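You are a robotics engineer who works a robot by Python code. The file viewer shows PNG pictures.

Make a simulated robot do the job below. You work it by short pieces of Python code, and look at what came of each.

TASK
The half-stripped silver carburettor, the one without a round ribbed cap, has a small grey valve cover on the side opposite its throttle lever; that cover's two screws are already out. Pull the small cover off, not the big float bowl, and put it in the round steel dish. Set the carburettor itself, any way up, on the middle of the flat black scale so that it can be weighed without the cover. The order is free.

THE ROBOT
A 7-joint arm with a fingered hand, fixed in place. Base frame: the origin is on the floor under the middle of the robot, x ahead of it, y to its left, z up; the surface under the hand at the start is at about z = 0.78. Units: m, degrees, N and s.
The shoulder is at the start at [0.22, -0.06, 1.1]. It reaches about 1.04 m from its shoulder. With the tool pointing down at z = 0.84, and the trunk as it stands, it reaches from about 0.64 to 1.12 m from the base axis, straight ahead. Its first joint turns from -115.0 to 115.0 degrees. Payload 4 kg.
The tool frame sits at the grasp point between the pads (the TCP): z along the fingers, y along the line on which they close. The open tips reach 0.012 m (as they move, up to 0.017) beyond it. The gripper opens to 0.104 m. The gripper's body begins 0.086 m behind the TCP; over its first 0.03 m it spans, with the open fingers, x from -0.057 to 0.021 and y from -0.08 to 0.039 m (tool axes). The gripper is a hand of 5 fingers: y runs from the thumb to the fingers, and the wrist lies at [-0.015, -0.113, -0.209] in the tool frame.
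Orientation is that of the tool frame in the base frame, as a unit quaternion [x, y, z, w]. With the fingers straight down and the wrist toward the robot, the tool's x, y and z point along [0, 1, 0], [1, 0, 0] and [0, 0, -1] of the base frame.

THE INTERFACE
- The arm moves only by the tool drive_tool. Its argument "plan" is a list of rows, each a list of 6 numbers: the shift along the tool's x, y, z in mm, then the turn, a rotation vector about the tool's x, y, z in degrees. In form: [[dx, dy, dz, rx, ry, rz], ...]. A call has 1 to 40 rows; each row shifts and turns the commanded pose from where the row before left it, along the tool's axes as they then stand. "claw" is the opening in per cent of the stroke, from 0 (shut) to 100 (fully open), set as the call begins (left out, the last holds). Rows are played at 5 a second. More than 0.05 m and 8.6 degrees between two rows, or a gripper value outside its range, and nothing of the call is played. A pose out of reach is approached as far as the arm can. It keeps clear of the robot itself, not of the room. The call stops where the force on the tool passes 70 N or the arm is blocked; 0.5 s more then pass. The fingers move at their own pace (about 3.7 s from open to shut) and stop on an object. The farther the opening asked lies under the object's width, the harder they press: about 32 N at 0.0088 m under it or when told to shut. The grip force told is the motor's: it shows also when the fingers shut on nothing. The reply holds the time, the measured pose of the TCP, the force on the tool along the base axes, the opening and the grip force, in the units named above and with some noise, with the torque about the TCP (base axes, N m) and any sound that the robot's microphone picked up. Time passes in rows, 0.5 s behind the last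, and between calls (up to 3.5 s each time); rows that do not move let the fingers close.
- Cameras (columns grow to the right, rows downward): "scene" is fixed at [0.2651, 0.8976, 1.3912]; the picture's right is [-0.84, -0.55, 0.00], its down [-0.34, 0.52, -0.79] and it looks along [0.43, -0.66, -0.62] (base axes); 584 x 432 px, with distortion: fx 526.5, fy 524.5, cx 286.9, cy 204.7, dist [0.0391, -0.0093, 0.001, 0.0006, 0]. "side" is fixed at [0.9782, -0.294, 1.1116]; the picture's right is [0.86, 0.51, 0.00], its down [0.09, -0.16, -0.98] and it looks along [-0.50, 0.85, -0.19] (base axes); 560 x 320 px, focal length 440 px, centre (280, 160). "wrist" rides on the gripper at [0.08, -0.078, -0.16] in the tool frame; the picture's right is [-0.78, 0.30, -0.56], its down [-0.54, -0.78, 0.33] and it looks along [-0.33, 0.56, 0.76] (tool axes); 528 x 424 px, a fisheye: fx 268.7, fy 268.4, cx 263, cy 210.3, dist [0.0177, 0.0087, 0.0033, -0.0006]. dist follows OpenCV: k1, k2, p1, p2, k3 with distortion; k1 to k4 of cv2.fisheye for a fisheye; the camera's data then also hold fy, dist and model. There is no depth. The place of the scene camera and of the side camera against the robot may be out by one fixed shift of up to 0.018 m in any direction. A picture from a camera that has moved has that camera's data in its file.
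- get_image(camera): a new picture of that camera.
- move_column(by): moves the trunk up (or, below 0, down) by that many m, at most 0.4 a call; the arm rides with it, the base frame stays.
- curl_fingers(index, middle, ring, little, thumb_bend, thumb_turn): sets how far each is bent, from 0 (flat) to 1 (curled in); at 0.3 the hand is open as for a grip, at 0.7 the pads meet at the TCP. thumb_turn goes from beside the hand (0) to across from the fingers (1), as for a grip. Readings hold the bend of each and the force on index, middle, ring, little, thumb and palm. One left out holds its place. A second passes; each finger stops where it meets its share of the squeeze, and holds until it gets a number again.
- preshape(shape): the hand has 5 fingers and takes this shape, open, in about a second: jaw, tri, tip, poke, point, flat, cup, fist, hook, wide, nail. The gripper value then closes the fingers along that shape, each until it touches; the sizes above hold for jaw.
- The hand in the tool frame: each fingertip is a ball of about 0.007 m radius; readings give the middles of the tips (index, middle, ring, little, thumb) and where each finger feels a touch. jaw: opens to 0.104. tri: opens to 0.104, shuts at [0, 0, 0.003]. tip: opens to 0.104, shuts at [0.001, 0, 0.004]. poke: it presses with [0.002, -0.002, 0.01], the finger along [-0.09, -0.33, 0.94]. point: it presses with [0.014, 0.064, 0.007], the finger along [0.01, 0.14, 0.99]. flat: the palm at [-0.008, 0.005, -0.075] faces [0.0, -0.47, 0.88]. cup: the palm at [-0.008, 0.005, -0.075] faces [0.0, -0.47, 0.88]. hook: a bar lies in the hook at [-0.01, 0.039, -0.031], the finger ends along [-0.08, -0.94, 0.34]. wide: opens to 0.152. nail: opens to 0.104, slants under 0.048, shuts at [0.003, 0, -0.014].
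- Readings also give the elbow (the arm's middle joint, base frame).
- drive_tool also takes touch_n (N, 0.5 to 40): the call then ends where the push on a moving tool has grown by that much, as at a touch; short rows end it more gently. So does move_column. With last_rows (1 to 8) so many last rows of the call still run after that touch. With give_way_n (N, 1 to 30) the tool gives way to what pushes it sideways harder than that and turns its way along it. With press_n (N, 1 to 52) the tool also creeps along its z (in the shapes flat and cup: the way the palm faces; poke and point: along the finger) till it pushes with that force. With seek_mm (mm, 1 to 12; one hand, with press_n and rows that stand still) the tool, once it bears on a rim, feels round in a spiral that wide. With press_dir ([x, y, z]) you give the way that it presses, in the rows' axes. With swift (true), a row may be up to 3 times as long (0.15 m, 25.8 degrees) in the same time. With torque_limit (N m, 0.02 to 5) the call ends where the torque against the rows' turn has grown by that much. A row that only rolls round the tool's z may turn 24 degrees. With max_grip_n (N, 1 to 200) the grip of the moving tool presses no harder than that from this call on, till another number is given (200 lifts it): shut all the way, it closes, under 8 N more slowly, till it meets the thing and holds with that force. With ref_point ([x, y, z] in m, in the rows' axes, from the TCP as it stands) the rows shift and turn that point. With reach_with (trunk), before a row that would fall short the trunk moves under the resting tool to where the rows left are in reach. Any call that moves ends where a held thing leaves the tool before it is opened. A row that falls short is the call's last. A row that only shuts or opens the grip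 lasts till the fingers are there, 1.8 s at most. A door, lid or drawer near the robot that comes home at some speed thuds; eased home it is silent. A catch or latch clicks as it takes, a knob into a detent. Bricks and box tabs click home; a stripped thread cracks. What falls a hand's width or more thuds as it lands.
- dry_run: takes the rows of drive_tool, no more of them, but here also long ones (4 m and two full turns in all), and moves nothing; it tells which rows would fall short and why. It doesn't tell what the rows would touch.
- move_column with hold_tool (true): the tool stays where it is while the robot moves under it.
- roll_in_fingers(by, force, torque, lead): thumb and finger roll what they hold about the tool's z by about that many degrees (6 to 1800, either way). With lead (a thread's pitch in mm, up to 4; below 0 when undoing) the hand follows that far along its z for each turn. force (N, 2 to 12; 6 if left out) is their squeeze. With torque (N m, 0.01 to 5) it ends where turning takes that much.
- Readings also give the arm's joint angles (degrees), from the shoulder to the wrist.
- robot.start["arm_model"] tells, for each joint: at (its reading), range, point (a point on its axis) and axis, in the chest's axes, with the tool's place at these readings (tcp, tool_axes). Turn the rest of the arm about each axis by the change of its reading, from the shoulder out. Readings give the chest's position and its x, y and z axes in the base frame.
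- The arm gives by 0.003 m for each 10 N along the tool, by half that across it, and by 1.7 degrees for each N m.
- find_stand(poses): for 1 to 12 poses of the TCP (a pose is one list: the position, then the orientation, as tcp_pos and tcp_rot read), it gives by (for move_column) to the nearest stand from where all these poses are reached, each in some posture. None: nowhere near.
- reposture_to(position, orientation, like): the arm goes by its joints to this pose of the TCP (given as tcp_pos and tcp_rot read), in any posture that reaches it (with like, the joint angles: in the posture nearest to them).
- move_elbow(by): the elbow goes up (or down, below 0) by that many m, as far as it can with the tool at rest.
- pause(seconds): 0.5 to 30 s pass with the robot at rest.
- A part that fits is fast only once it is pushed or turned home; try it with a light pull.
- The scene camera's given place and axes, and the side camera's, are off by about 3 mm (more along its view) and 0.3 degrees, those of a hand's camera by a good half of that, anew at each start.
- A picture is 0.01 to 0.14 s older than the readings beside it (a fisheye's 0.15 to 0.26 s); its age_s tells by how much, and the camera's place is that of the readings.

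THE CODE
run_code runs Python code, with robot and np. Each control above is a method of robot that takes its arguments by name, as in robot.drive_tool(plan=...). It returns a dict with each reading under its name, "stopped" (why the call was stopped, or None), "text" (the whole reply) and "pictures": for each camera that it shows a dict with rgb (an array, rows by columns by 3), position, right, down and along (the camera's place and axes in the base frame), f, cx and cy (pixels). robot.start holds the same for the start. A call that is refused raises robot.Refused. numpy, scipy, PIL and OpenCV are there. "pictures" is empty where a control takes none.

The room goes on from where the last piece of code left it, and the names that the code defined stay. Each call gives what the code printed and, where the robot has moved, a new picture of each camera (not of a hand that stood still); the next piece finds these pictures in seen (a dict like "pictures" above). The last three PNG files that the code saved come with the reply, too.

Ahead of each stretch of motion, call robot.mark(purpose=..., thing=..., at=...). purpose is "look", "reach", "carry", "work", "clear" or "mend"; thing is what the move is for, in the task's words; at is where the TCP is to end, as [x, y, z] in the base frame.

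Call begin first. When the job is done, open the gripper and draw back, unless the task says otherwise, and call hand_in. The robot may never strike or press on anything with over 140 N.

Request:
begin()

```text
The code runs in /workdir/runs/start0.
time_s: 0.0
tcp_pos: [0.721, 0.1519, 0.9914]
tcp_rot: [0.707, 0.707, 0.0, -0.001]
force: [-1.0, 1.0, 0.1]
ft_torque: [0.01, 0.01, -0.02]
grip_width: 0.1037
grasp_force: 0.0
shape: jaw
bend: [0.3, 0.3, 0.3, 0.3, 0.3, 0.97]
finger forces: [0.0, 0.0, 0.1, 0.0, 0.0, 0.0]
fingertips: [[0.0065, 0.0574, 0.002], [-0.0106, 0.0589, 0.004], [-0.0289, 0.0589, -0.0001], [-0.0432, 0.0568, -0.0185], [-0.0004, -0.0591, 0.0023]]
joint angles: [-63.4, 26.0, -43.9, 124.4, 28.4, 2.8, 0.0]
elbow: [0.3412, 0.1175, 1.4652]
trunk travel left (down, up): [-0.635, 0.275]
chest position: [0.2208, 0.0015, 1.0992]
chest axes: [[1.0, 0.0004, -0.0008], [-0.0004, 1.0, -0.0003], [0.0008, 0.0003, 1.0]]
at 0 s; pictures: scene, wrist, side
```

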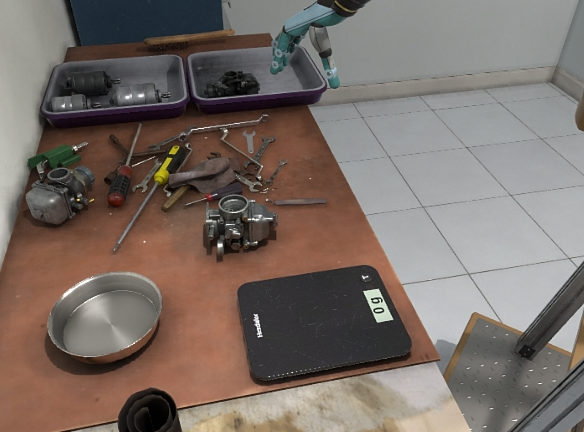

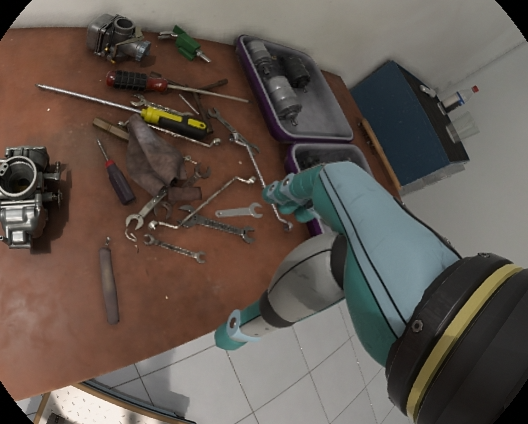

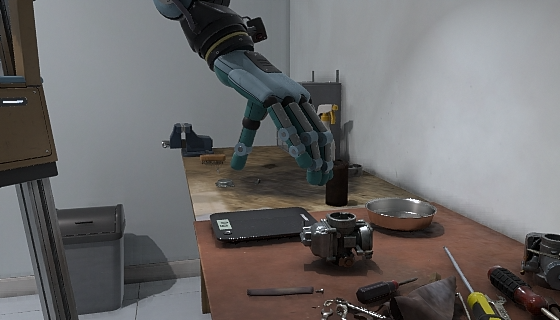

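```python
from PIL import Image
import cv2
S=robot.start
print({k:v for k,v in S.items() if k not in('pictures','text')})
for k,p in S['pictures'].items():
    print(k,{a:b for a,b in p.items() if a!='rgb'})
def crop(p,box,s,name):
    im=Image.fromarray(p['rgb']).crop(box); im=im.resize((im.width*s,im.height*s),Image.BICUBIC); im.save(name)
P=S['pictures']
crop(P['scene'],(185,175,305,275),8,'a.png')
crop(P['side'],(285,195,395,285),8,'b.png')
crop(P['wrist'],(0,130,100,260),7,'c.png')
```

```text
{'stopped': None, 'time_s': 0.0, 'tcp_pos': [0.721, 0.1519, 0.9914], 'tcp_rot': [0.707, 0.707, 0.0, -0.001], 'force': [-1.0, 1.0, 0.1], 'ft_torque': [0.01, 0.01, -0.02], 'grip_width': 0.1037, 'grasp_force': 0.0, 'shape': 'jaw', 'bend': [0.3, 0.3, 0.3, 0.3, 0.3, 0.97], 'finger forces': [0.0, 0.0, 0.1, 0.0, 0.0, 0.0], 'fingertips': [[0.0065, 0.0574, 0.002], [-0.0106, 0.0589, 0.004], [-0.0289, 0.0589, -0.0001], [-0.0432, 0.0568, -0.0185], [-0.0004, -0.0591, 0.0023]], 'joint angles': [-63.4, 26.0, -43.9, 124.4, 28.4, 2.8, 0.0], 'elbow': [0.3412, 0.1175, 1.4652], 'trunk travel left (down, up)': [-0.635, 0.275], 'chest position': [0.2208, 0.0015, 1.0992], 'chest axes': [[1.0, 0.0004, -0.0008], [-0.0004, 1.0, -0.0003], [0.0008, 0.0003, 1.0]], 'arm_model': {'at': [-63.36, 26.0, -43.85, 124.37, 28.39, 2.8, -0.03], 'range': [[-112.0, 112.0], [-18.0, 155.0], [-147.0, 147.0], [2.0, 147.0], [-164.0, 164.0], [-115.0, 115.0], [-172.0, 172.0]], 'point': [[-0.0008, -0.0603, -0.0995], [-0.0009, -0.0603, 0.0005], [0.024, -0.0105, 0.1149], [0.1185, 0.1165, 0.3691], [0.2227, 0.1356, 0.2993], [0.3865, 0.1358, 0.103], [0.4287, 0.1358, 0.0472]], 'axis': [[0.0008, 0.0003, -1.0], [-0.8938, 0.4485, -0.0006], [0.1958, 0.3915, 0.8991], [-0.365, 0.8801, -0.3037], [0.6407, 0.0008, -0.7678], [0.0001, 1.0, 0.0011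], [0.6024, 0.0008, -0.7982]], 'slides': [False, False, False, False, False, False, False], 'tcp': [0.5001, 0.151, -0.1061], 'tool_axes': [[-0.0004, 1.0, 0.0007], [1.0, 0.0004, 0.0008], [0.0008, 0.0007, -1.0]]}}
scene {'position': array([0.2651, 0.8976, 1.3912]), 'right': array([-0.8371, -0.5471,  0.    ]), 'down': array([-0.3379,  0.517 , -0.7865]), 'along': array([ 0.4303, -0.6583, -0.6176]), 'f': 526.5, 'cx': 286.9, 'cy': 204.7, 'fy': 524.5, 'dist': array([ 0.0391, -0.0093,  0.001 ,  0.0006,  0.    ]), 'model': 'radial', 'age_s': 0.045}
wrist {'position': array([0.6446, 0.2311, 1.1526]), 'right': array([ 0.2981, -0.7751,  0.5572]), 'down': array([-0.7754, -0.5369, -0.3321]), 'along': array([ 0.5566, -0.333 , -0.7611]), 'f': 268.7, 'cx': 263.0, 'cy': 210.3, 'fy': 268.4, 'dist': array([ 0.0177,  0.0087,  0.0033, -0.0006]), 'model': 'fisheye', 'age_s': 0.177}
side {'position': array([ 0.9782, -0.294 ,  1.1116]), 'right': array([0.861 , 0.5087, 0.    ]), 'down': array([ 0.0945, -0.16  , -0.9826]), 'along': array([-0.4998,  0.846 , -0.1858]), 'f': 439.6, 'cx': 280.0, 'cy': 160.0, 'age_s': 0.058}
at 0 s; pictures: a.png, b.png, c.png
```

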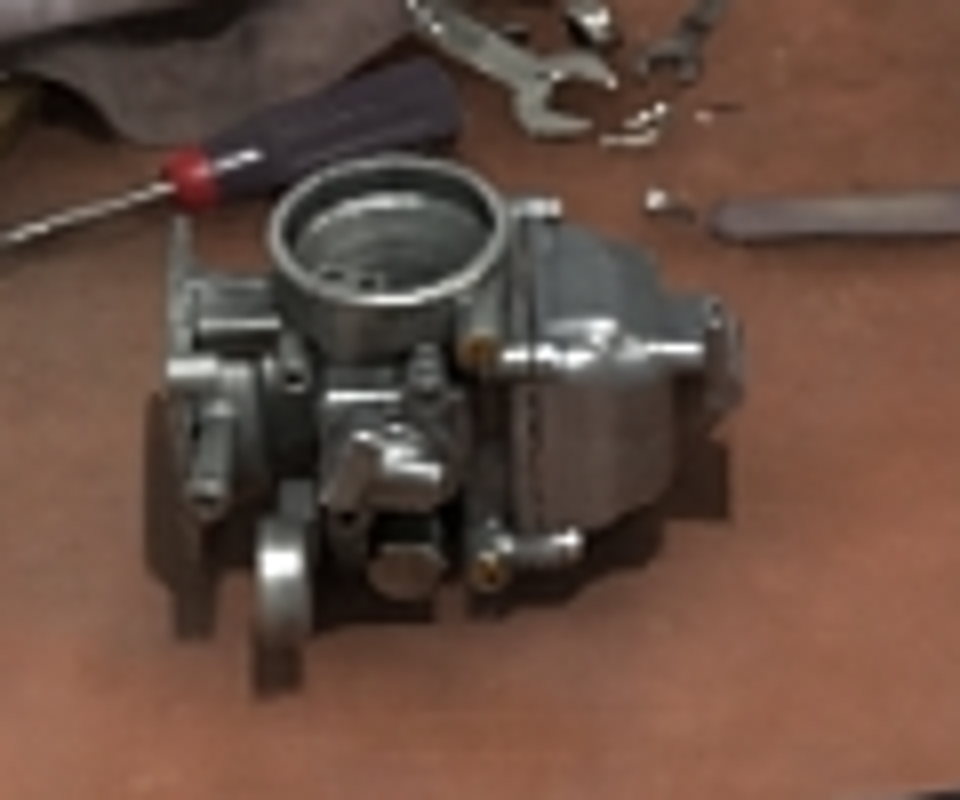

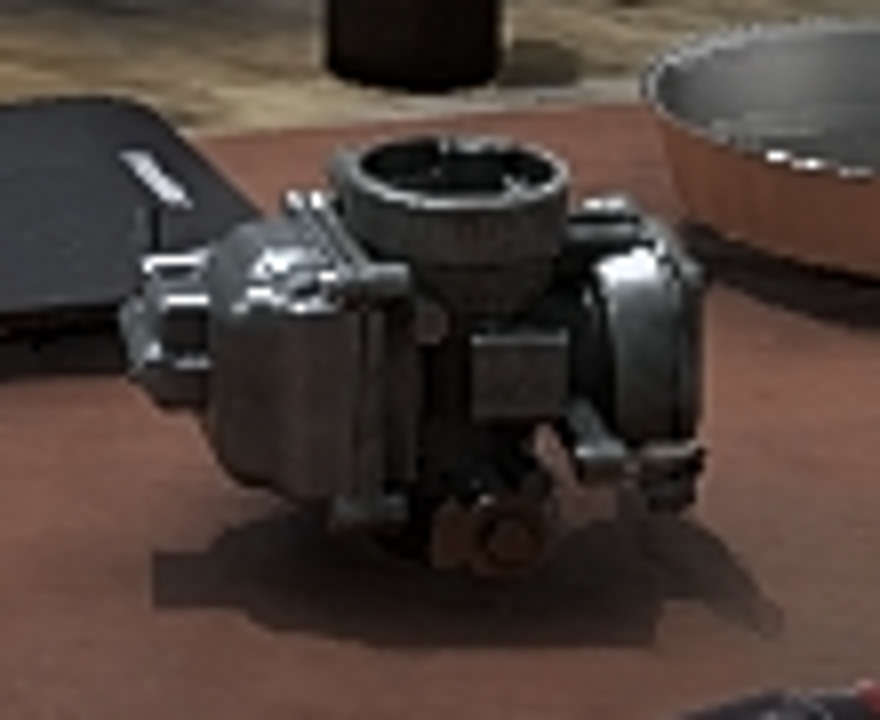

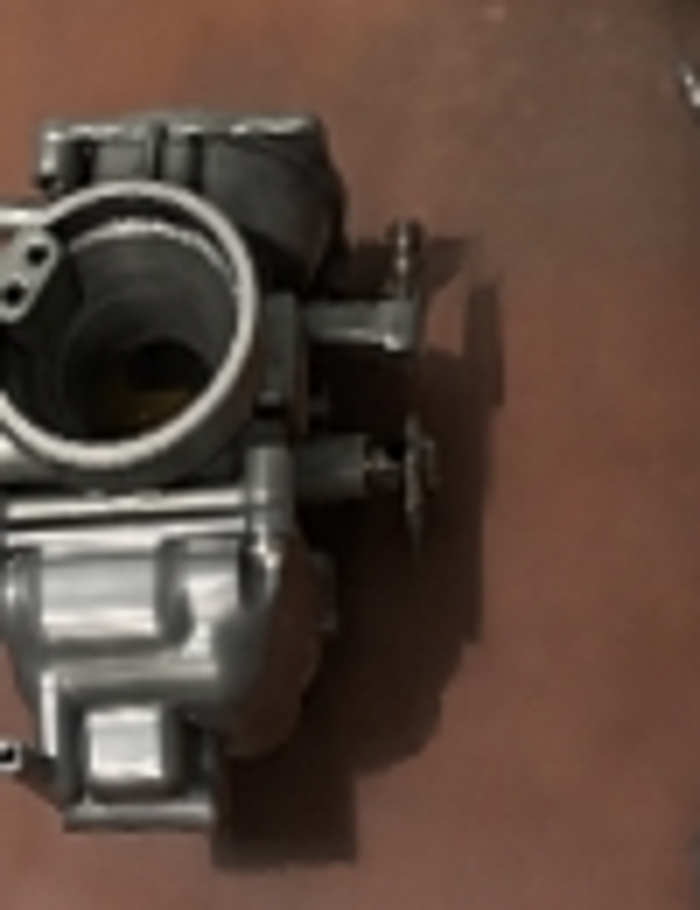

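```python
from scipy.spatial.transform import Rotation as Rot
def ray(p,u,v):
    fx=p['f'];fy=p.get('fy',fx)
    K=np.array([[fx,0,p['cx']],[0,fy,p['cy']],[0,0,1.]])
    pt=np.array([[[u,v]]],float)
    if p.get('model')=='fisheye': n=cv2.fisheye.undistortPoints(pt,K,np.array(p['dist'],float))[0,0]
    elif 'dist' in p: n=cv2.undistortPoints(pt,K,np.array(p['dist'],float))[0,0]
    else: n=np.array([(u-p['cx'])/fx,(v-p['cy'])/fy])
    d=n[0]*np.array(p['right'])+n[1]*np.array(p['down'])+np.array(p['along'])
    return np.array(p['position']),d/np.linalg.norm(d)
def proj(p,X):
    X=np.atleast_2d(np.array(X,float))-np.array(p['position'])
    C=np.stack([X@np.array(p['right']),X@np.array(p['down']),X@np.array(p['along'])],1)
    fx=p['f'];fy=p.get('fy',fx)
    K=np.array([[fx,0,p['cx']],[0,fy,p['cy']],[0,0,1.]])
    if p.get('model')=='fisheye': return cv2.fisheye.projectPoints(C[None],np.zeros(3),np.zeros(3),K,np.array(p['dist'],float))[0][0]
    return cv2.projectPoints(C,np.zeros(3),np.zeros(3),K,np.array(p.get('dist',np.zeros(5)),float))[0][:,0]
def onz(p,u,v,z):
    o,d=ray(p,u,v); return o+d*(z-o[2])/d[2]
def tri(obs):
    A=np.zeros((3,3));b=np.zeros(3);R=[]
    for p,u,v in obs:
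        o,d=ray(p,u,v);M=np.eye(3)-np.outer(d,d);A+=M;b+=M@o;R.append((M,o))
    X=np.linalg.solve(A,b)
    return X.round(4),[round(float(np.linalg.norm(M@(X-o))),4) for M,o in R]
def avg(cam,n=8):
    ps=[]
    for i in range(n):
        r=robot.get_image(camera=cam); ps.append(r['pictures'][cam])
    p=dict(ps[-1]); p['rgb']=np.clip(np.mean([q['rgb'].astype(float) for q in ps],0),0,255).round().astype(np.uint8); p['t']=r.get('time_s')
    return p
def crop(p,box,s,name,gamma=1,grid=0,pts=None):
    from PIL import ImageDraw
    a=(255*(p['rgb']/255.)**gamma).astype(np.uint8)
    im=Image.fromarray(a).crop(box); im=im.resize((im.width*s,im.height*s),Image.LANCZOS)
    d=ImageDraw.Draw(im)
    if grid:
        for u in range((box[0]//grid+1)*grid,box[2],grid):
            x=(u+.5-box[0])*s; d.line([(x,0),(x,8)],fill=(255,255,0)); d.text((x+2,8),str(u),fill=(255,255,0))
            for v in range((box[1]//grid+1)*grid,box[3],grid):
                y=(v+.5-box[1])*s; d.point([(x,y),(x+1,y),(x,y+1),(x+1,y+1)],fill=(255,255,0))
        for v in range((box[1]//grid+1)*grid,box[3],grid):
            y=(v+.5-box[1])*s; d.text((2,y-5),str(v),fill=(255,255,0))
    if pts is not None:
        for u,v in proj(p,pts):
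            x=(u+.5-box[0])*s;y=(v+.5-box[1])*s; d.ellipse([x-2,y-2,x+2,y+2],fill=(0,255,0))
    im.save(name)
A0={c:avg(c) for c in('scene','side','wrist')}
print(A0['wrist']['t'])
crop(A0['scene'],(195,185,285,270),12,'a.png',0.7,10)
crop(A0['side'],(290,200,390,285),11,'b.png',0.6,10)
crop(A0['scene'],(0,0,584,432),2,'c.png',0.8,50)
```

```text
None
at 0 s; pictures: a.png, b.png, c.png
```

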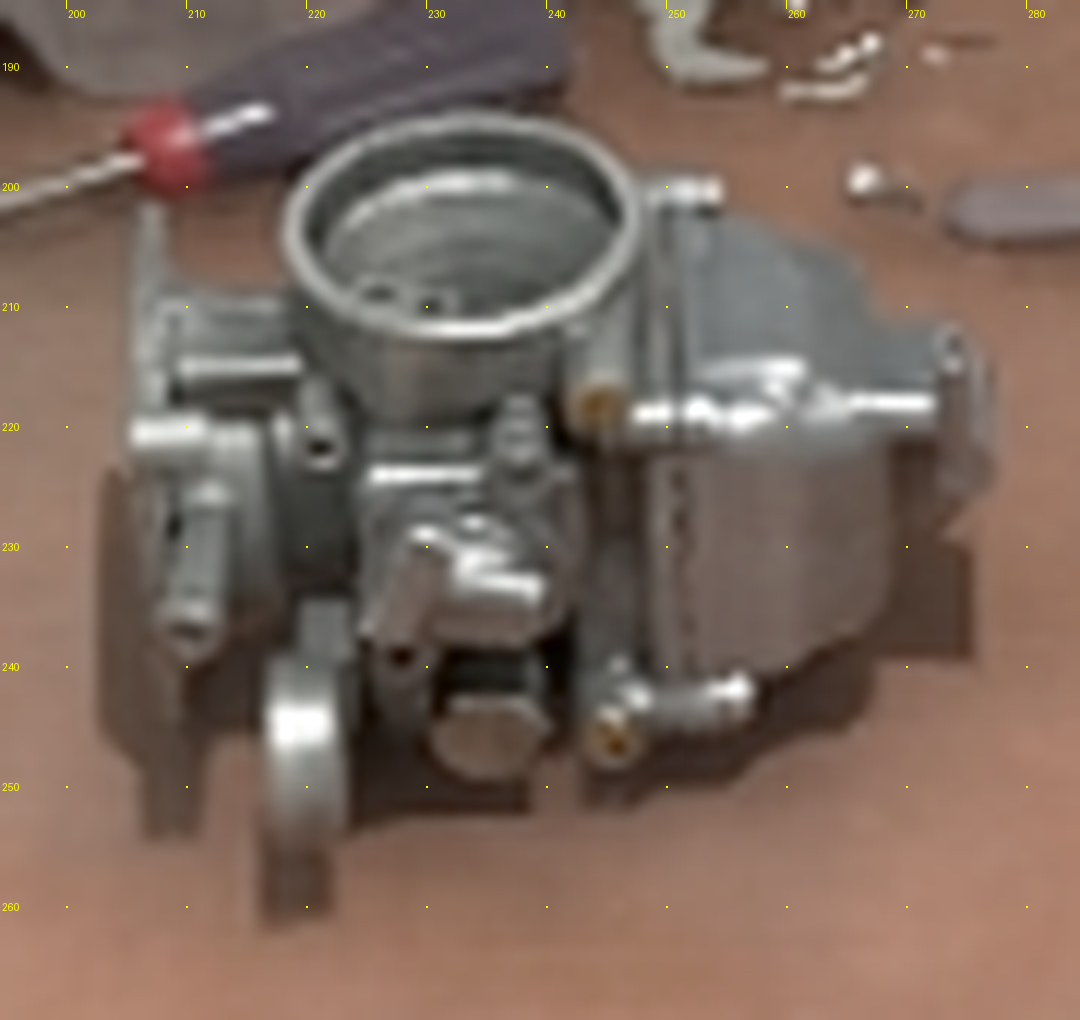

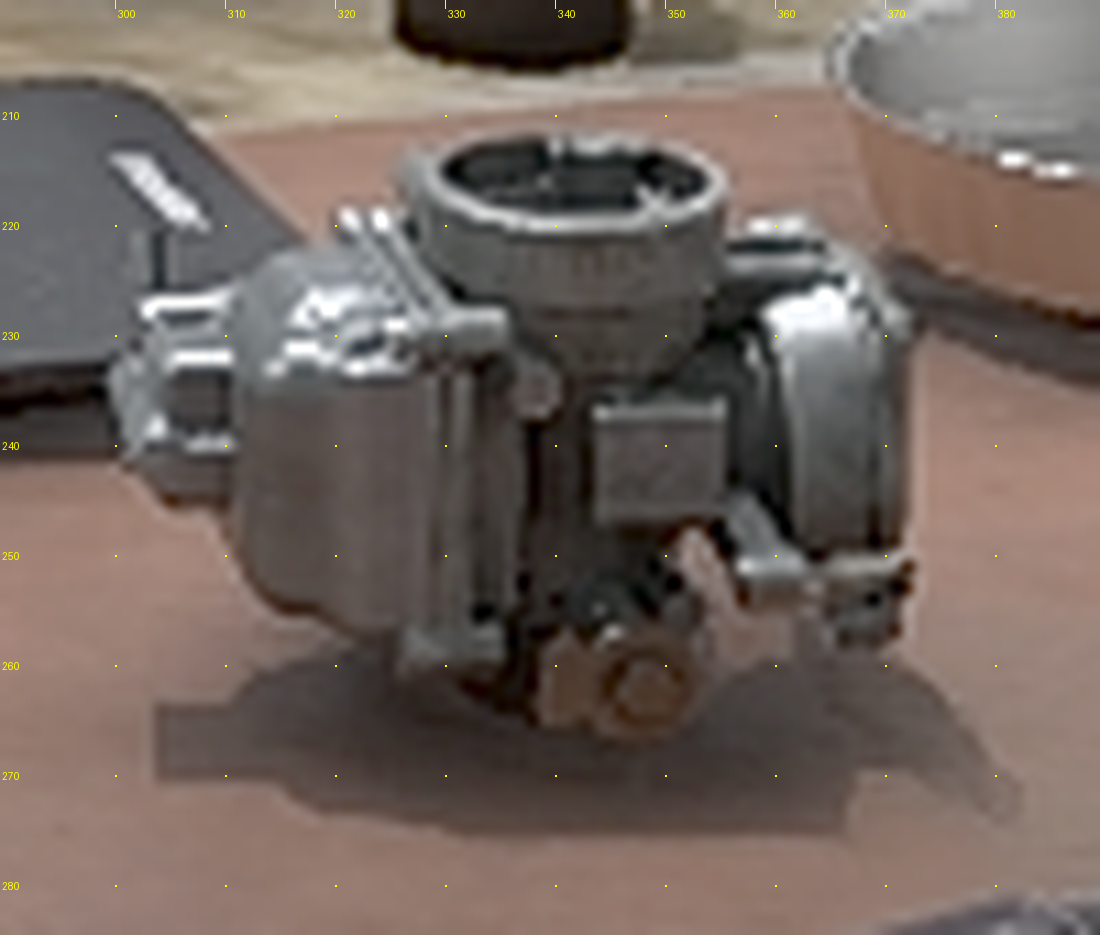

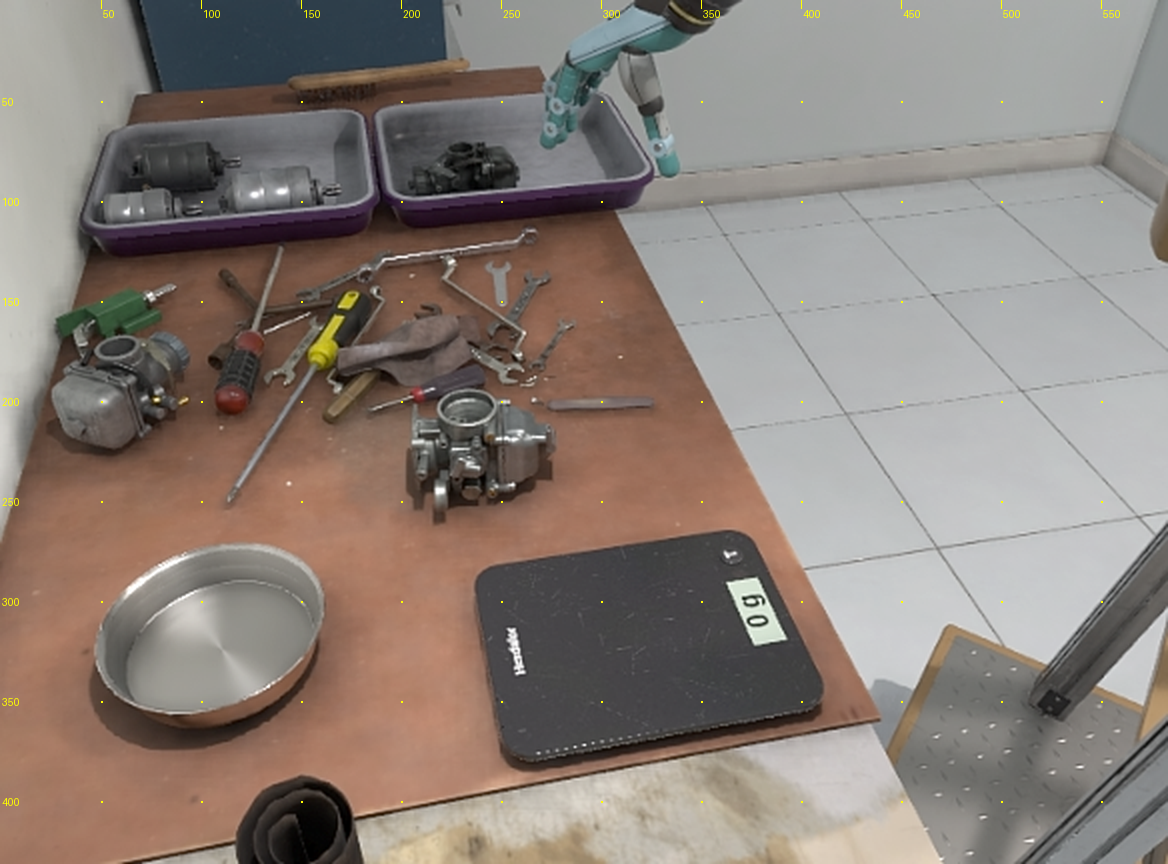

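```python
def pose(r): return np.array(r['tcp_pos']),Rot.from_quat(r['tcp_rot']).as_matrix()
t,R=pose(S)
tips=np.array(S['fingertips'])@R.T+t
print(tips)
crop(A0['scene'],(255,0,365,100),9,'a.png',0.8,10,tips)
crop(A0['side'],(210,60,350,200),7,'b.png',0.7,10,tips)
crop(A0['wrist'],(0,135,80,260),8,'c.png',0.7,10)
print(tri([(A0['scene'],233,203),(A0['side'],342,215.7)]))
print(tri([(A0['scene'],233,203),(A0['wrist'],16,175.7)]))
print(tri([(A0['side'],342,215.7),(A0['wrist'],16,175.7)]))
```

```text
[[0.77839712 0.15840288 0.98932801]
 [0.77989427 0.14130573 0.98730171]
 [0.77990005 0.12299995 0.99137581]
 [0.77782607 0.10867393 1.00975852]
 [0.66189681 0.15150319 0.98918303]]
(array([0.6989, 0.3906, 0.875 ]), [0.0002, 0.0002])
(array([0.7078, 0.3821, 0.8663]), [0.0012, 0.0012])
(array([0.7054, 0.375 , 0.8805]), [0.0003, 0.0003])
at 0 s; pictures: a.png, b.png, c.png
```

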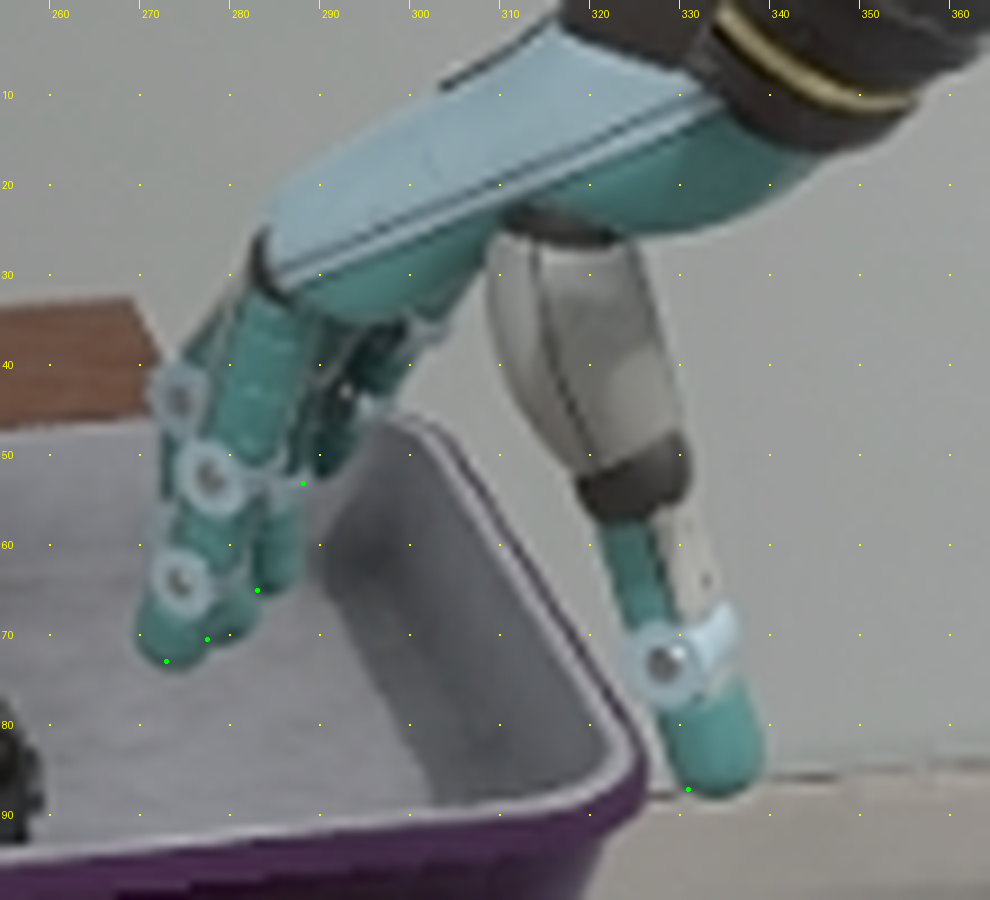

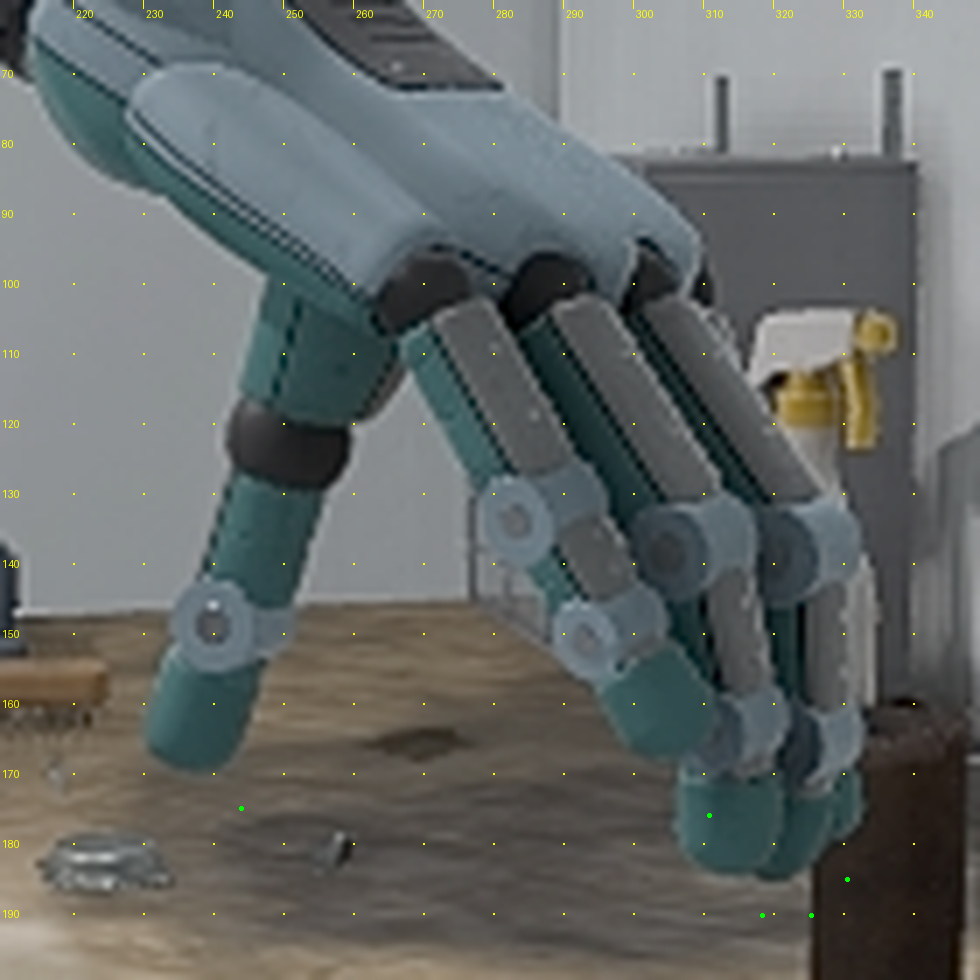

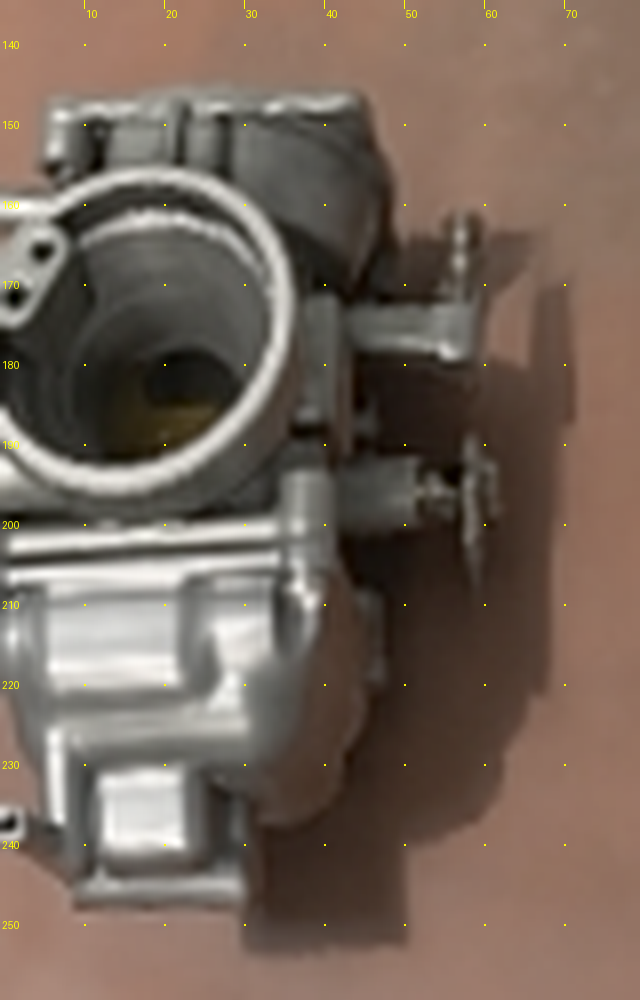

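```python
crop(A0['scene'],(100,105,350,270),5,'a.png',0.8,10)
crop(A0['wrist'],(25,60,305,340),4,'b.png',0.7,20)
crop(A0['side'],(190,185,560,320),4,'c.png',0.7,20)
```

```text
at 0 s; pictures: a.png, b.png, c.png
```

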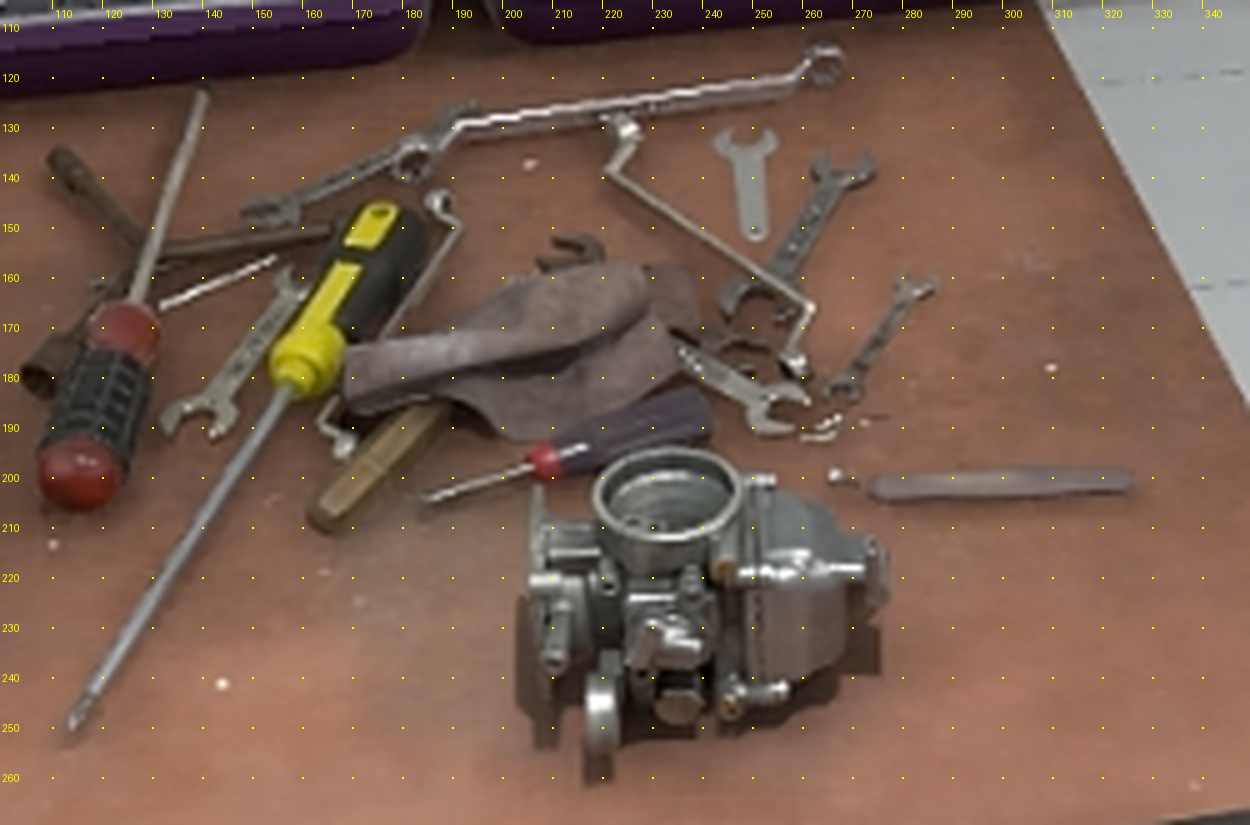

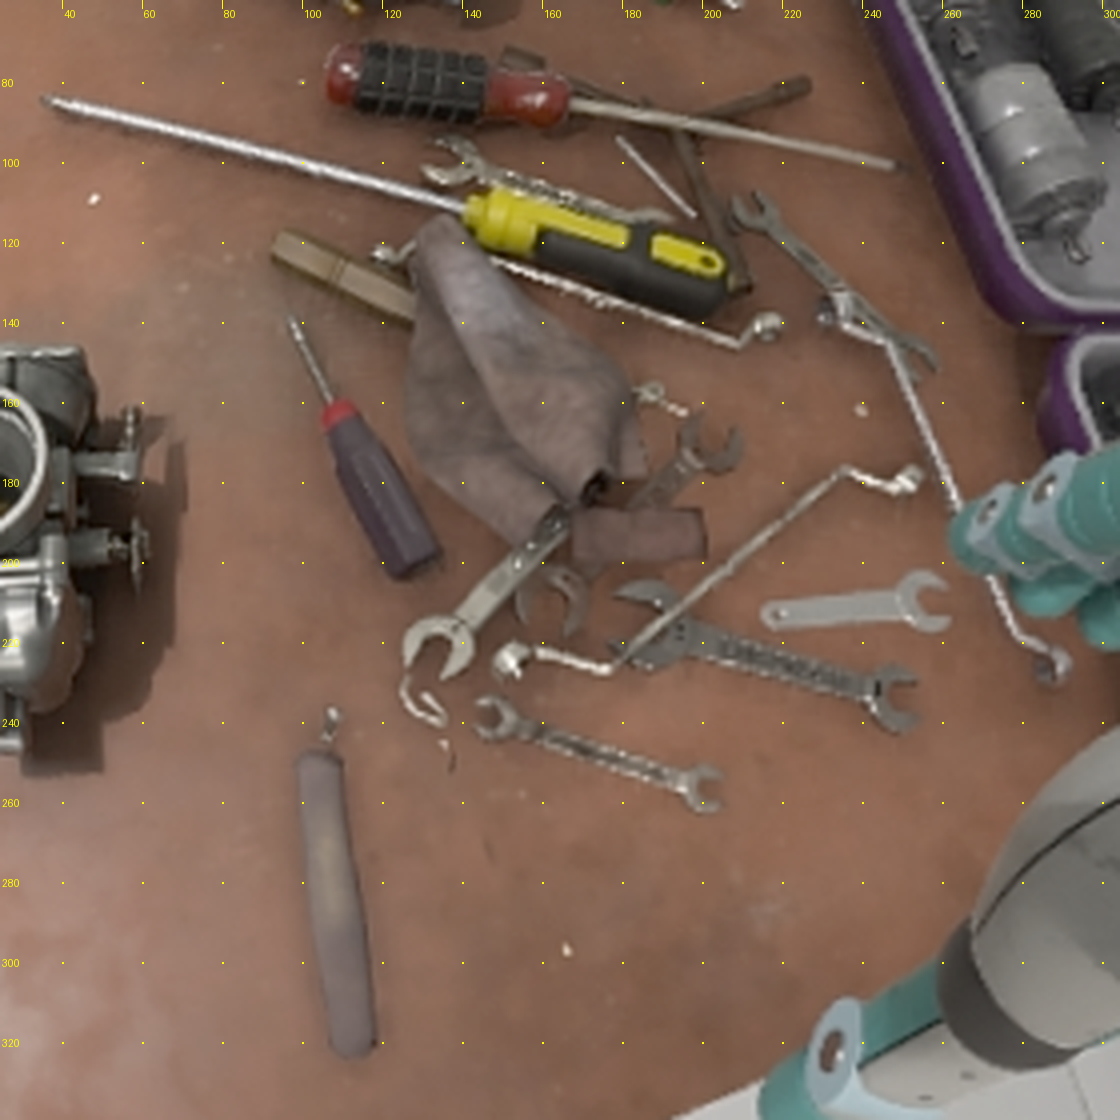

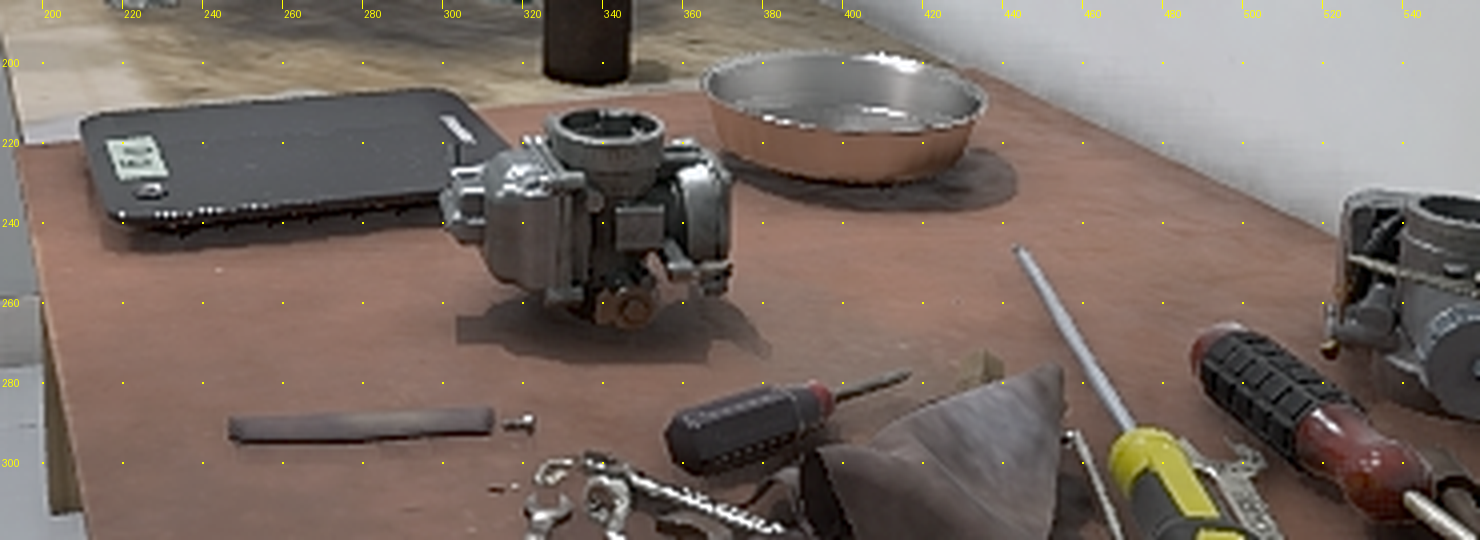

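```python
from scipy.optimize import least_squares
def adj(p,dt,dr):
    q=dict(p); M=Rot.from_rotvec(dr).as_matrix()
    q['position']=np.array(p['position'])+dt
    for k in('right','down','along'): q[k]=M@np.array(p[k])
    return q
def adjw(p,dt,dr):
    B=np.stack([p['right'],p['down'],p['along']],1)
    return adj(p,B@dt,B@dr)
F=[({'scene':(143.9,241.2),'w0':(47.8,109.0)},1),({'scene':(309.6,177.9),'w0':(166.1,296.7)},1),({'scene':(205.5,137.2),'w0':(239.6,161.8)},1),
({'scene':(110,213.2),'w0':(99.8,79.8)},1),({'scene':(266.3,199.4),'w0':(107.6,238),'side':(321.8,290)},0),
({'scene':(208.3,196.6),'w0':(109,163),'side':(394.5,284)},0),({'scene':(183.5,204.7),'w0':(96.5,138),'side':(417,277.7)},0),
({'scene':(113.3,250.7),'w0':(35,84),'side':(443.3,245.3)},0),({'scene':(326,200.3),'w0':(112.7,323),'side':(246.7,291.5)},0),
({'scene':(338.3,261.6),'side':(244,251.7)},1),({'scene':(233,203.1),'side':(342,215.7),'w0':(16,175.5)},0),({'scene':(365,276.5),'side':(227,232)},0)]
KN=[('scene',tips[4],(334,82.7)),('scene',tips[0],(273.7,69.7)),('scene',tips[1],(278.7,66.8)),('side',tips[4],(237.3,163.3)),('side',tips[3],(303.7,161.3)),('side',tips[2],(313.5,177.5)),('side',tips[1],(320.5,178.3))]
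W={'w0':A0['wrist']}
def cams(x):
    c={'scene':adj(A0['scene'],x[0:3],x[3:6]),'side':adj(A0['side'],x[6:9],x[9:12])}
    for k in W: c[k]=adjw(W[k],x[12:15],x[15:18])
    return c
def BA():
    c0=cams(np.zeros(18))
    X0=[tri([(c0[k],*uv) for k,uv in f.items()])[0] for f,_ in F]
    def res(x):
        c=cams(x);r=[x[0:3]/.012,x[3:6]/.005,x[6:9]/.012,x[9:12]/.005,x[12:15]/.0018,x[15:18]/.003]
        for i,(f,tb) in enumerate(F):
            X=x[19+3*i:22+3*i]
            for k,uv in f.items(): r.append((proj(c[k],X)[0]-uv)/.5)
            if tb: r.append([(X[2]-x[18])/.0007])
        for k,X,uv in KN: r.append((proj(c[k],X)[0]-uv)/1.0)
        return np.concatenate(r)
    s=least_squares(res,np.concatenate([np.zeros(18),[.78],np.ravel(X0)]),x_scale=0.01)
    sd=np.sqrt(np.diag(np.linalg.inv(s.jac.T@s.jac)))
    return s,sd
s,sd=BA(); np.set_printoptions(precision=4,suppress=True,linewidth=150)
print(s.x[:18].reshape(-1,3),s.x[18],s.cost); print(sd[:19]); print(s.x[19:].reshape(-1,3)); print(s.fun[18:].round(1))
C=cams(s.x); CX=s.x[:18].copy()
```

```text
[[ 0.0075 -0.0061 -0.0122]
 [ 0.0007 -0.0028 -0.0011]
 [ 0.0021  0.0088 -0.0149]
 [-0.0025 -0.0004 -0.0017]
 [-0.0004  0.0014 -0.0006]
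 [-0.002  -0.0018 -0.001 ]] 0.7816215633464528 11.673826799904326
[0.004  0.0057 0.0039 0.0033 0.0031 0.0031 0.0024 0.004  0.0023 0.0036 0.0032 0.0032 0.0013 0.0011 0.0015 0.0024 0.0027 0.0025 0.0021]
[[0.8377 0.4692 0.7818]
 [0.6999 0.1572 0.7815]
 [0.9732 0.1488 0.7817]
 [0.9437 0.4476 0.7817]
 [0.7281 0.2652 0.7856]
 [0.8183 0.3244 0.7925]
 [0.8413 0.3661 0.7908]
 [0.8532 0.519  0.7925]
 [0.6343 0.2064 0.7848]
 [0.5393 0.3337 0.7815]
 [0.7075 0.3843 0.8632]
 [0.4817 0.3584 0.8007]]
[ 0.1  0.4  0.2 -0.1  0.2  0.1 -0.3 -0.1 -0.1 -0.1 -0.4 -0.1 -0.1  0.4  0.1  0.1  0.2  0.1 -0.1  0.1  0.4 -0.1 -0.1  0.1  0.4  0.  -1.   0.1  0.3
  0.3 -0.5 -0.1 -0.7  0.4  0.6  0.1 -0.5 -0.3  0.5 -0.8 -1.5  0.2  1.2  0.6  0.7 -0.2 -0.1  0.1  0.7  0.1 -0.  -0.1 -0.  -0.2 -0.2  0.2  0.2 -0.6
  0.1  0.2 -0.5 -0.5  0.1 -0.7 -0.1 -0.4  0.6  0.8 -0.4  0.4  0.1  0.4  0.3  1.1  0.9 -0.9 -0.4 -0.5 -0.8]
at 0 s; pictures: none, as the robot has not moved
```

```python
sc,si,w0=C['scene'],C['side'],C['w0']
B0=np.array([0.7075,0.3843,0.7816])
# bowl flange direction from wrist view
for z in (0.84,0.85):
    a=onz(w0,2,202.5,z);b=onz(w0,33,200,z);print(a,b,np.degrees(np.arctan2(*(a-b)[1::-1])))
    a=onz(w0,7,148,z);b=onz(w0,43,147,z);print(a,b,np.degrees(np.arctan2(*(a-b)[1::-1])))
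    a=onz(sc,251,219,z);b=onz(sc,250,201,z);print(a,b,np.degrees(np.arctan2(*(a-b)[1::-1])))
print('bell dia',np.linalg.norm(onz(sc,218,203.5,.863)-onz(sc,248,202.5,.863)))
print('lug near',tri([(sc,250.5,200.3),(si,330.5,229),(w0,37.5,202)]))
print('lug far',tri([(sc,251.5,219),(si,322.5,219.5)]))
print('scale',[onz(sc,*uv,0.80) for uv in[(235,285),(373,262),(414,350),(253,382)]])
print('dish',tri([(sc,105,314),(si,400.5,207)]))
rim=np.array([onz(sc,*uv,0.817) for uv in[(48,325),(60,297),(85,279),(120,272),(150,282),(161,303),(152,332),(125,352),(95,359),(62,349)]])
f=least_squares(lambda x:np.linalg.norm(rim[:,:2]-x[:2],axis=1)-x[2],[.75,.6,.07]);print(f.x,f.fun)
```

```text
[0.6777 0.3885 0.84  ] [0.7019 0.359  0.84  ] 129.30546732745776
[0.7316 0.4324 0.84  ] [0.7608 0.3949 0.84  ] 127.97984180720583
[0.6775 0.3788 0.84  ] [0.707  0.3414 0.84  ] 128.19974591092875
[0.6766 0.3835 0.85  ] [0.7    0.3549 0.85  ] 129.30546732745776
[0.7288 0.4259 0.85  ] [0.7571 0.3896 0.85  ] 127.97984180720583
[0.67   0.3883 0.85  ] [0.6989 0.3516 0.85  ] 128.19974591092884
bell dia 0.04772231739235333
lug near (array([0.7014, 0.3492, 0.8492]), [0.0014, 0.0013, 0.0001])
lug far (array([0.6702, 0.3873, 0.8493]), [0.0003, 0.0003])
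scale [array([0.6361, 0.4787, 0.8   ]), array([0.4852, 0.3224, 0.8   ]), array([0.3685, 0.4426, 0.8   ]), array([0.5173, 0.5964, 0.8   ])]
dish (array([0.7412, 0.6301, 0.8187]), [0.0009, 0.0009])
[0.7432 0.6256 0.0757] [-0.0014  0.0014  0.0025  0.0002 -0.0023 -0.0023  0.0021  0.0025  0.0008 -0.0034]
at 0 s; pictures: none, as the robot has not moved
```

```python
from scipy.spatial.transform import Slerp
from scipy.interpolate import PchipInterpolator
ang=np.radians(38.7)
av=np.array([np.cos(ang),np.sin(ang),0]);cv=np.array([-np.sin(ang),np.cos(ang),0]);up=np.array([0,0,1.])
def L(a,c,z): return B0+a*av+c*cv+z*up
def toL(X): X=np.array(X)-B0; return np.array([X@av,X@cv,X@up]).T
def Rt(yaw,tilt=0,pitch=0):
    R0=np.array([[0,1,0],[1,0,0],[0,0,-1.]]).T
    return Rot.from_euler('z',yaw,degrees=True).as_matrix()@R0@Rot.from_euler('y',-tilt,degrees=True).as_matrix()@Rot.from_euler('x',pitch,degrees=True).as_matrix()
last=S
def rows_to(wps,step=.025,dang=5.5,start=None,ease=True):
    t0,R0=start if start is not None else pose(last)
    T=[t0]+[np.array(w[0],float) for w in wps];Rs=[R0]
    for w in wps: Rs.append(Rs[-1] if w[1] is None else w[1])
    d=[max(np.linalg.norm(T[i+1]-T[i])/step,np.degrees(Rot.from_matrix(Rs[i].T@Rs[i+1]).magnitude())/dang,1e-3) for i in range(len(wps))]
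    sk=np.concatenate([[0],np.cumsum(d)])
    n=int(np.ceil(sk[-1]))+(2 if ease else 0)
    w=np.ones(n)
    if ease and n>=4: w[0]=w[-1]=.35;w[1]=w[-2]=.75
    ss=np.minimum(np.cumsum(w)/w.sum()*sk[-1],sk[-1])
    fp=PchipInterpolator(sk,np.array(T));fr=Slerp(sk,Rot.from_matrix(np.array(Rs)))
    rows=[];t,R=t0,R0
    for s_ in ss:
        t1=fp(s_);R1=fr(s_).as_matrix()
        rows.append([*(R.T@(t1-t)*1000),*Rot.from_matrix(R.T@R1).as_rotvec(degrees=True)]);t,R=t1,R1
    return np.round(rows,3).tolist()
def show(r):
    global last; last=r
    print({k:r.get(k) for k in('stopped','time_s','tcp_pos','force','ft_torque','grip_width','grasp_force','finger forces','bend','joint angles')}, 'L',toL(r['tcp_pos']))
    ex=[k for k in r if k not in S]
    if ex: print({k:r[k] for k in ex})
    return r
def go(wps,step=.025,dang=5.5,ease=True,**kw):
    return show(robot.drive_tool(plan=rows_to(wps,step,dang,ease=ease),**kw))
print(Rt(38.7,40))
mid=(L(0,-0.04,0.135),Rt(38.7,0))
for tilt in (30,45,60):
    print(robot.dry_run(plan=rows_to([mid,(L(0,.08,.10),Rt(38.7,tilt)),(L(0,.04,.055),None)]))['text'])
```

```text
[[-0.479   0.7804  0.4019]
 [ 0.5978  0.6252 -0.5017]
 [-0.6428  0.     -0.766 ]]
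every row is in reach
fingertips at the last pose, as now bent (base frame): [[0.725, 0.454, 0.832], [0.736, 0.443, 0.84], [0.744, 0.433, 0.852], [0.744, 0.429, 0.876], [0.637, 0.377, 0.836]]
every row is in reach
fingertips at the last pose, as now bent (base frame): [[0.726, 0.453, 0.832], [0.735, 0.443, 0.843], [0.741, 0.436, 0.858], [0.737, 0.437, 0.882], [0.637, 0.377, 0.836]]
every row is in reach
fingertips at the last pose, as now bent (base frame): [[0.727, 0.451, 0.831], [0.734, 0.445, 0.845], [0.737, 0.441, 0.862], [0.73, 0.446, 0.885], [0.637, 0.376, 0.837]]
at 0 s; pictures: scene, wrist, side
```

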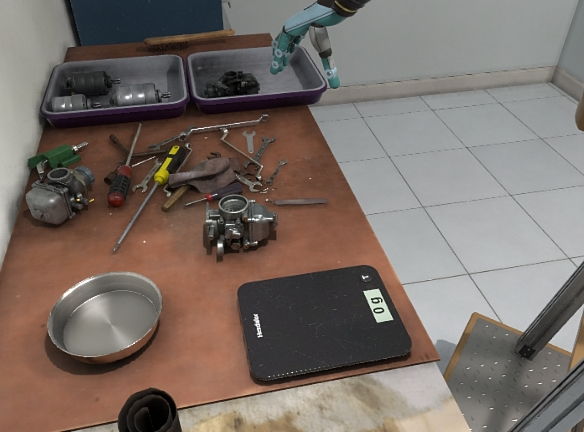

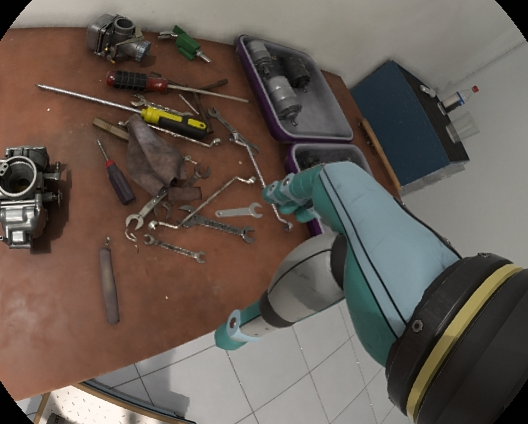

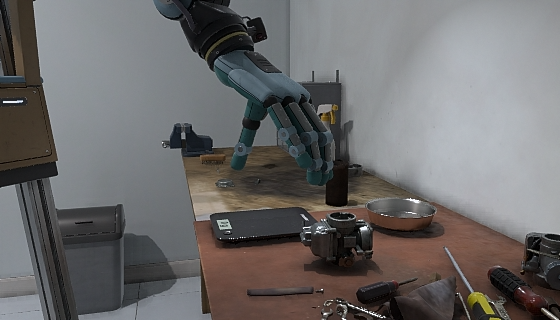

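```python
robot.mark(purpose='reach',thing='small grey valve cover',at=L(0,.04,.055).tolist())
r=show(robot.preshape(shape='tip'));print(r['fingertips'])
r=go([(L(0,-0.035,0.125),Rt(38.7,0))],step=.03,claw=60);print(r['fingertips'])
r1=r
A1={c:avg(c) for c in('scene','side','wrist')}
w1=adjw(A1['wrist'],CX[12:15],CX[15:18])
u,v=proj(w1,L(0,.02,.055))[0].astype(int);print(u,v,toL(w1['position']))
crop(w1,(u-90,v-90,u+90,v+90),6,'a.png',0.7,10)
```

```text
{'stopped': None, 'time_s': 0.9, 'tcp_pos': [0.7211, 0.1512, 0.9922], 'force': [-0.5, 0.5, 0.4], 'ft_torque': [-0.03, 0.0, 0.03], 'grip_width': 0.1031, 'grasp_force': 0.0, 'finger forces': [0.0, 0.0, 0.0, 0.0, 0.0, 0.1], 'bend': [0.31, 0.9, 0.92, 0.92, 0.3, 0.97], 'joint angles': [-63.4, 26.0, -43.9, 124.4, 28.4, 2.9, 0.0]} L [-0.1351 -0.1904  0.2106]
[[0.0015, 0.0576, 0.0032], [-0.0095, -0.0031, -0.0431], [-0.0245, -0.0085, -0.0499], [-0.0371, -0.0087, -0.0548], [-0.0004, -0.0591, 0.0023]]
{'stopped': None, 'time_s': 4.0, 'tcp_pos': [0.7282, 0.3566, 0.9077], 'force': [-0.7, -0.2, 0.0], 'ft_torque': [0.02, -0.04, 0.0], 'grip_width': 0.0607, 'grasp_force': 0.1, 'finger forces': [0.1, 0.0, 0.0, 0.0, 0.0, 0.0], 'bend': [0.46, 0.93, 0.95, 0.96, 0.47, 1.0], 'joint angles': [-36.5, 38.9, 1.8, 106.9, 11.1, -3.2, -12.4]} L [-0.0012 -0.0346  0.1261]
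{"joints allow a turn about the tool's z of": [190.0, -200.0]}
[[0.0, 0.0382, 0.0044], [-0.009, -0.0043, -0.0468], [-0.0254, -0.0072, -0.0549], [-0.0369, -0.0083, -0.0615], [-0.0002, -0.0391, 0.0033]]
168 240 [-0.0807  0.0459  0.2832]
at 4 s; pictures: scene, wrist, side, a.png
```

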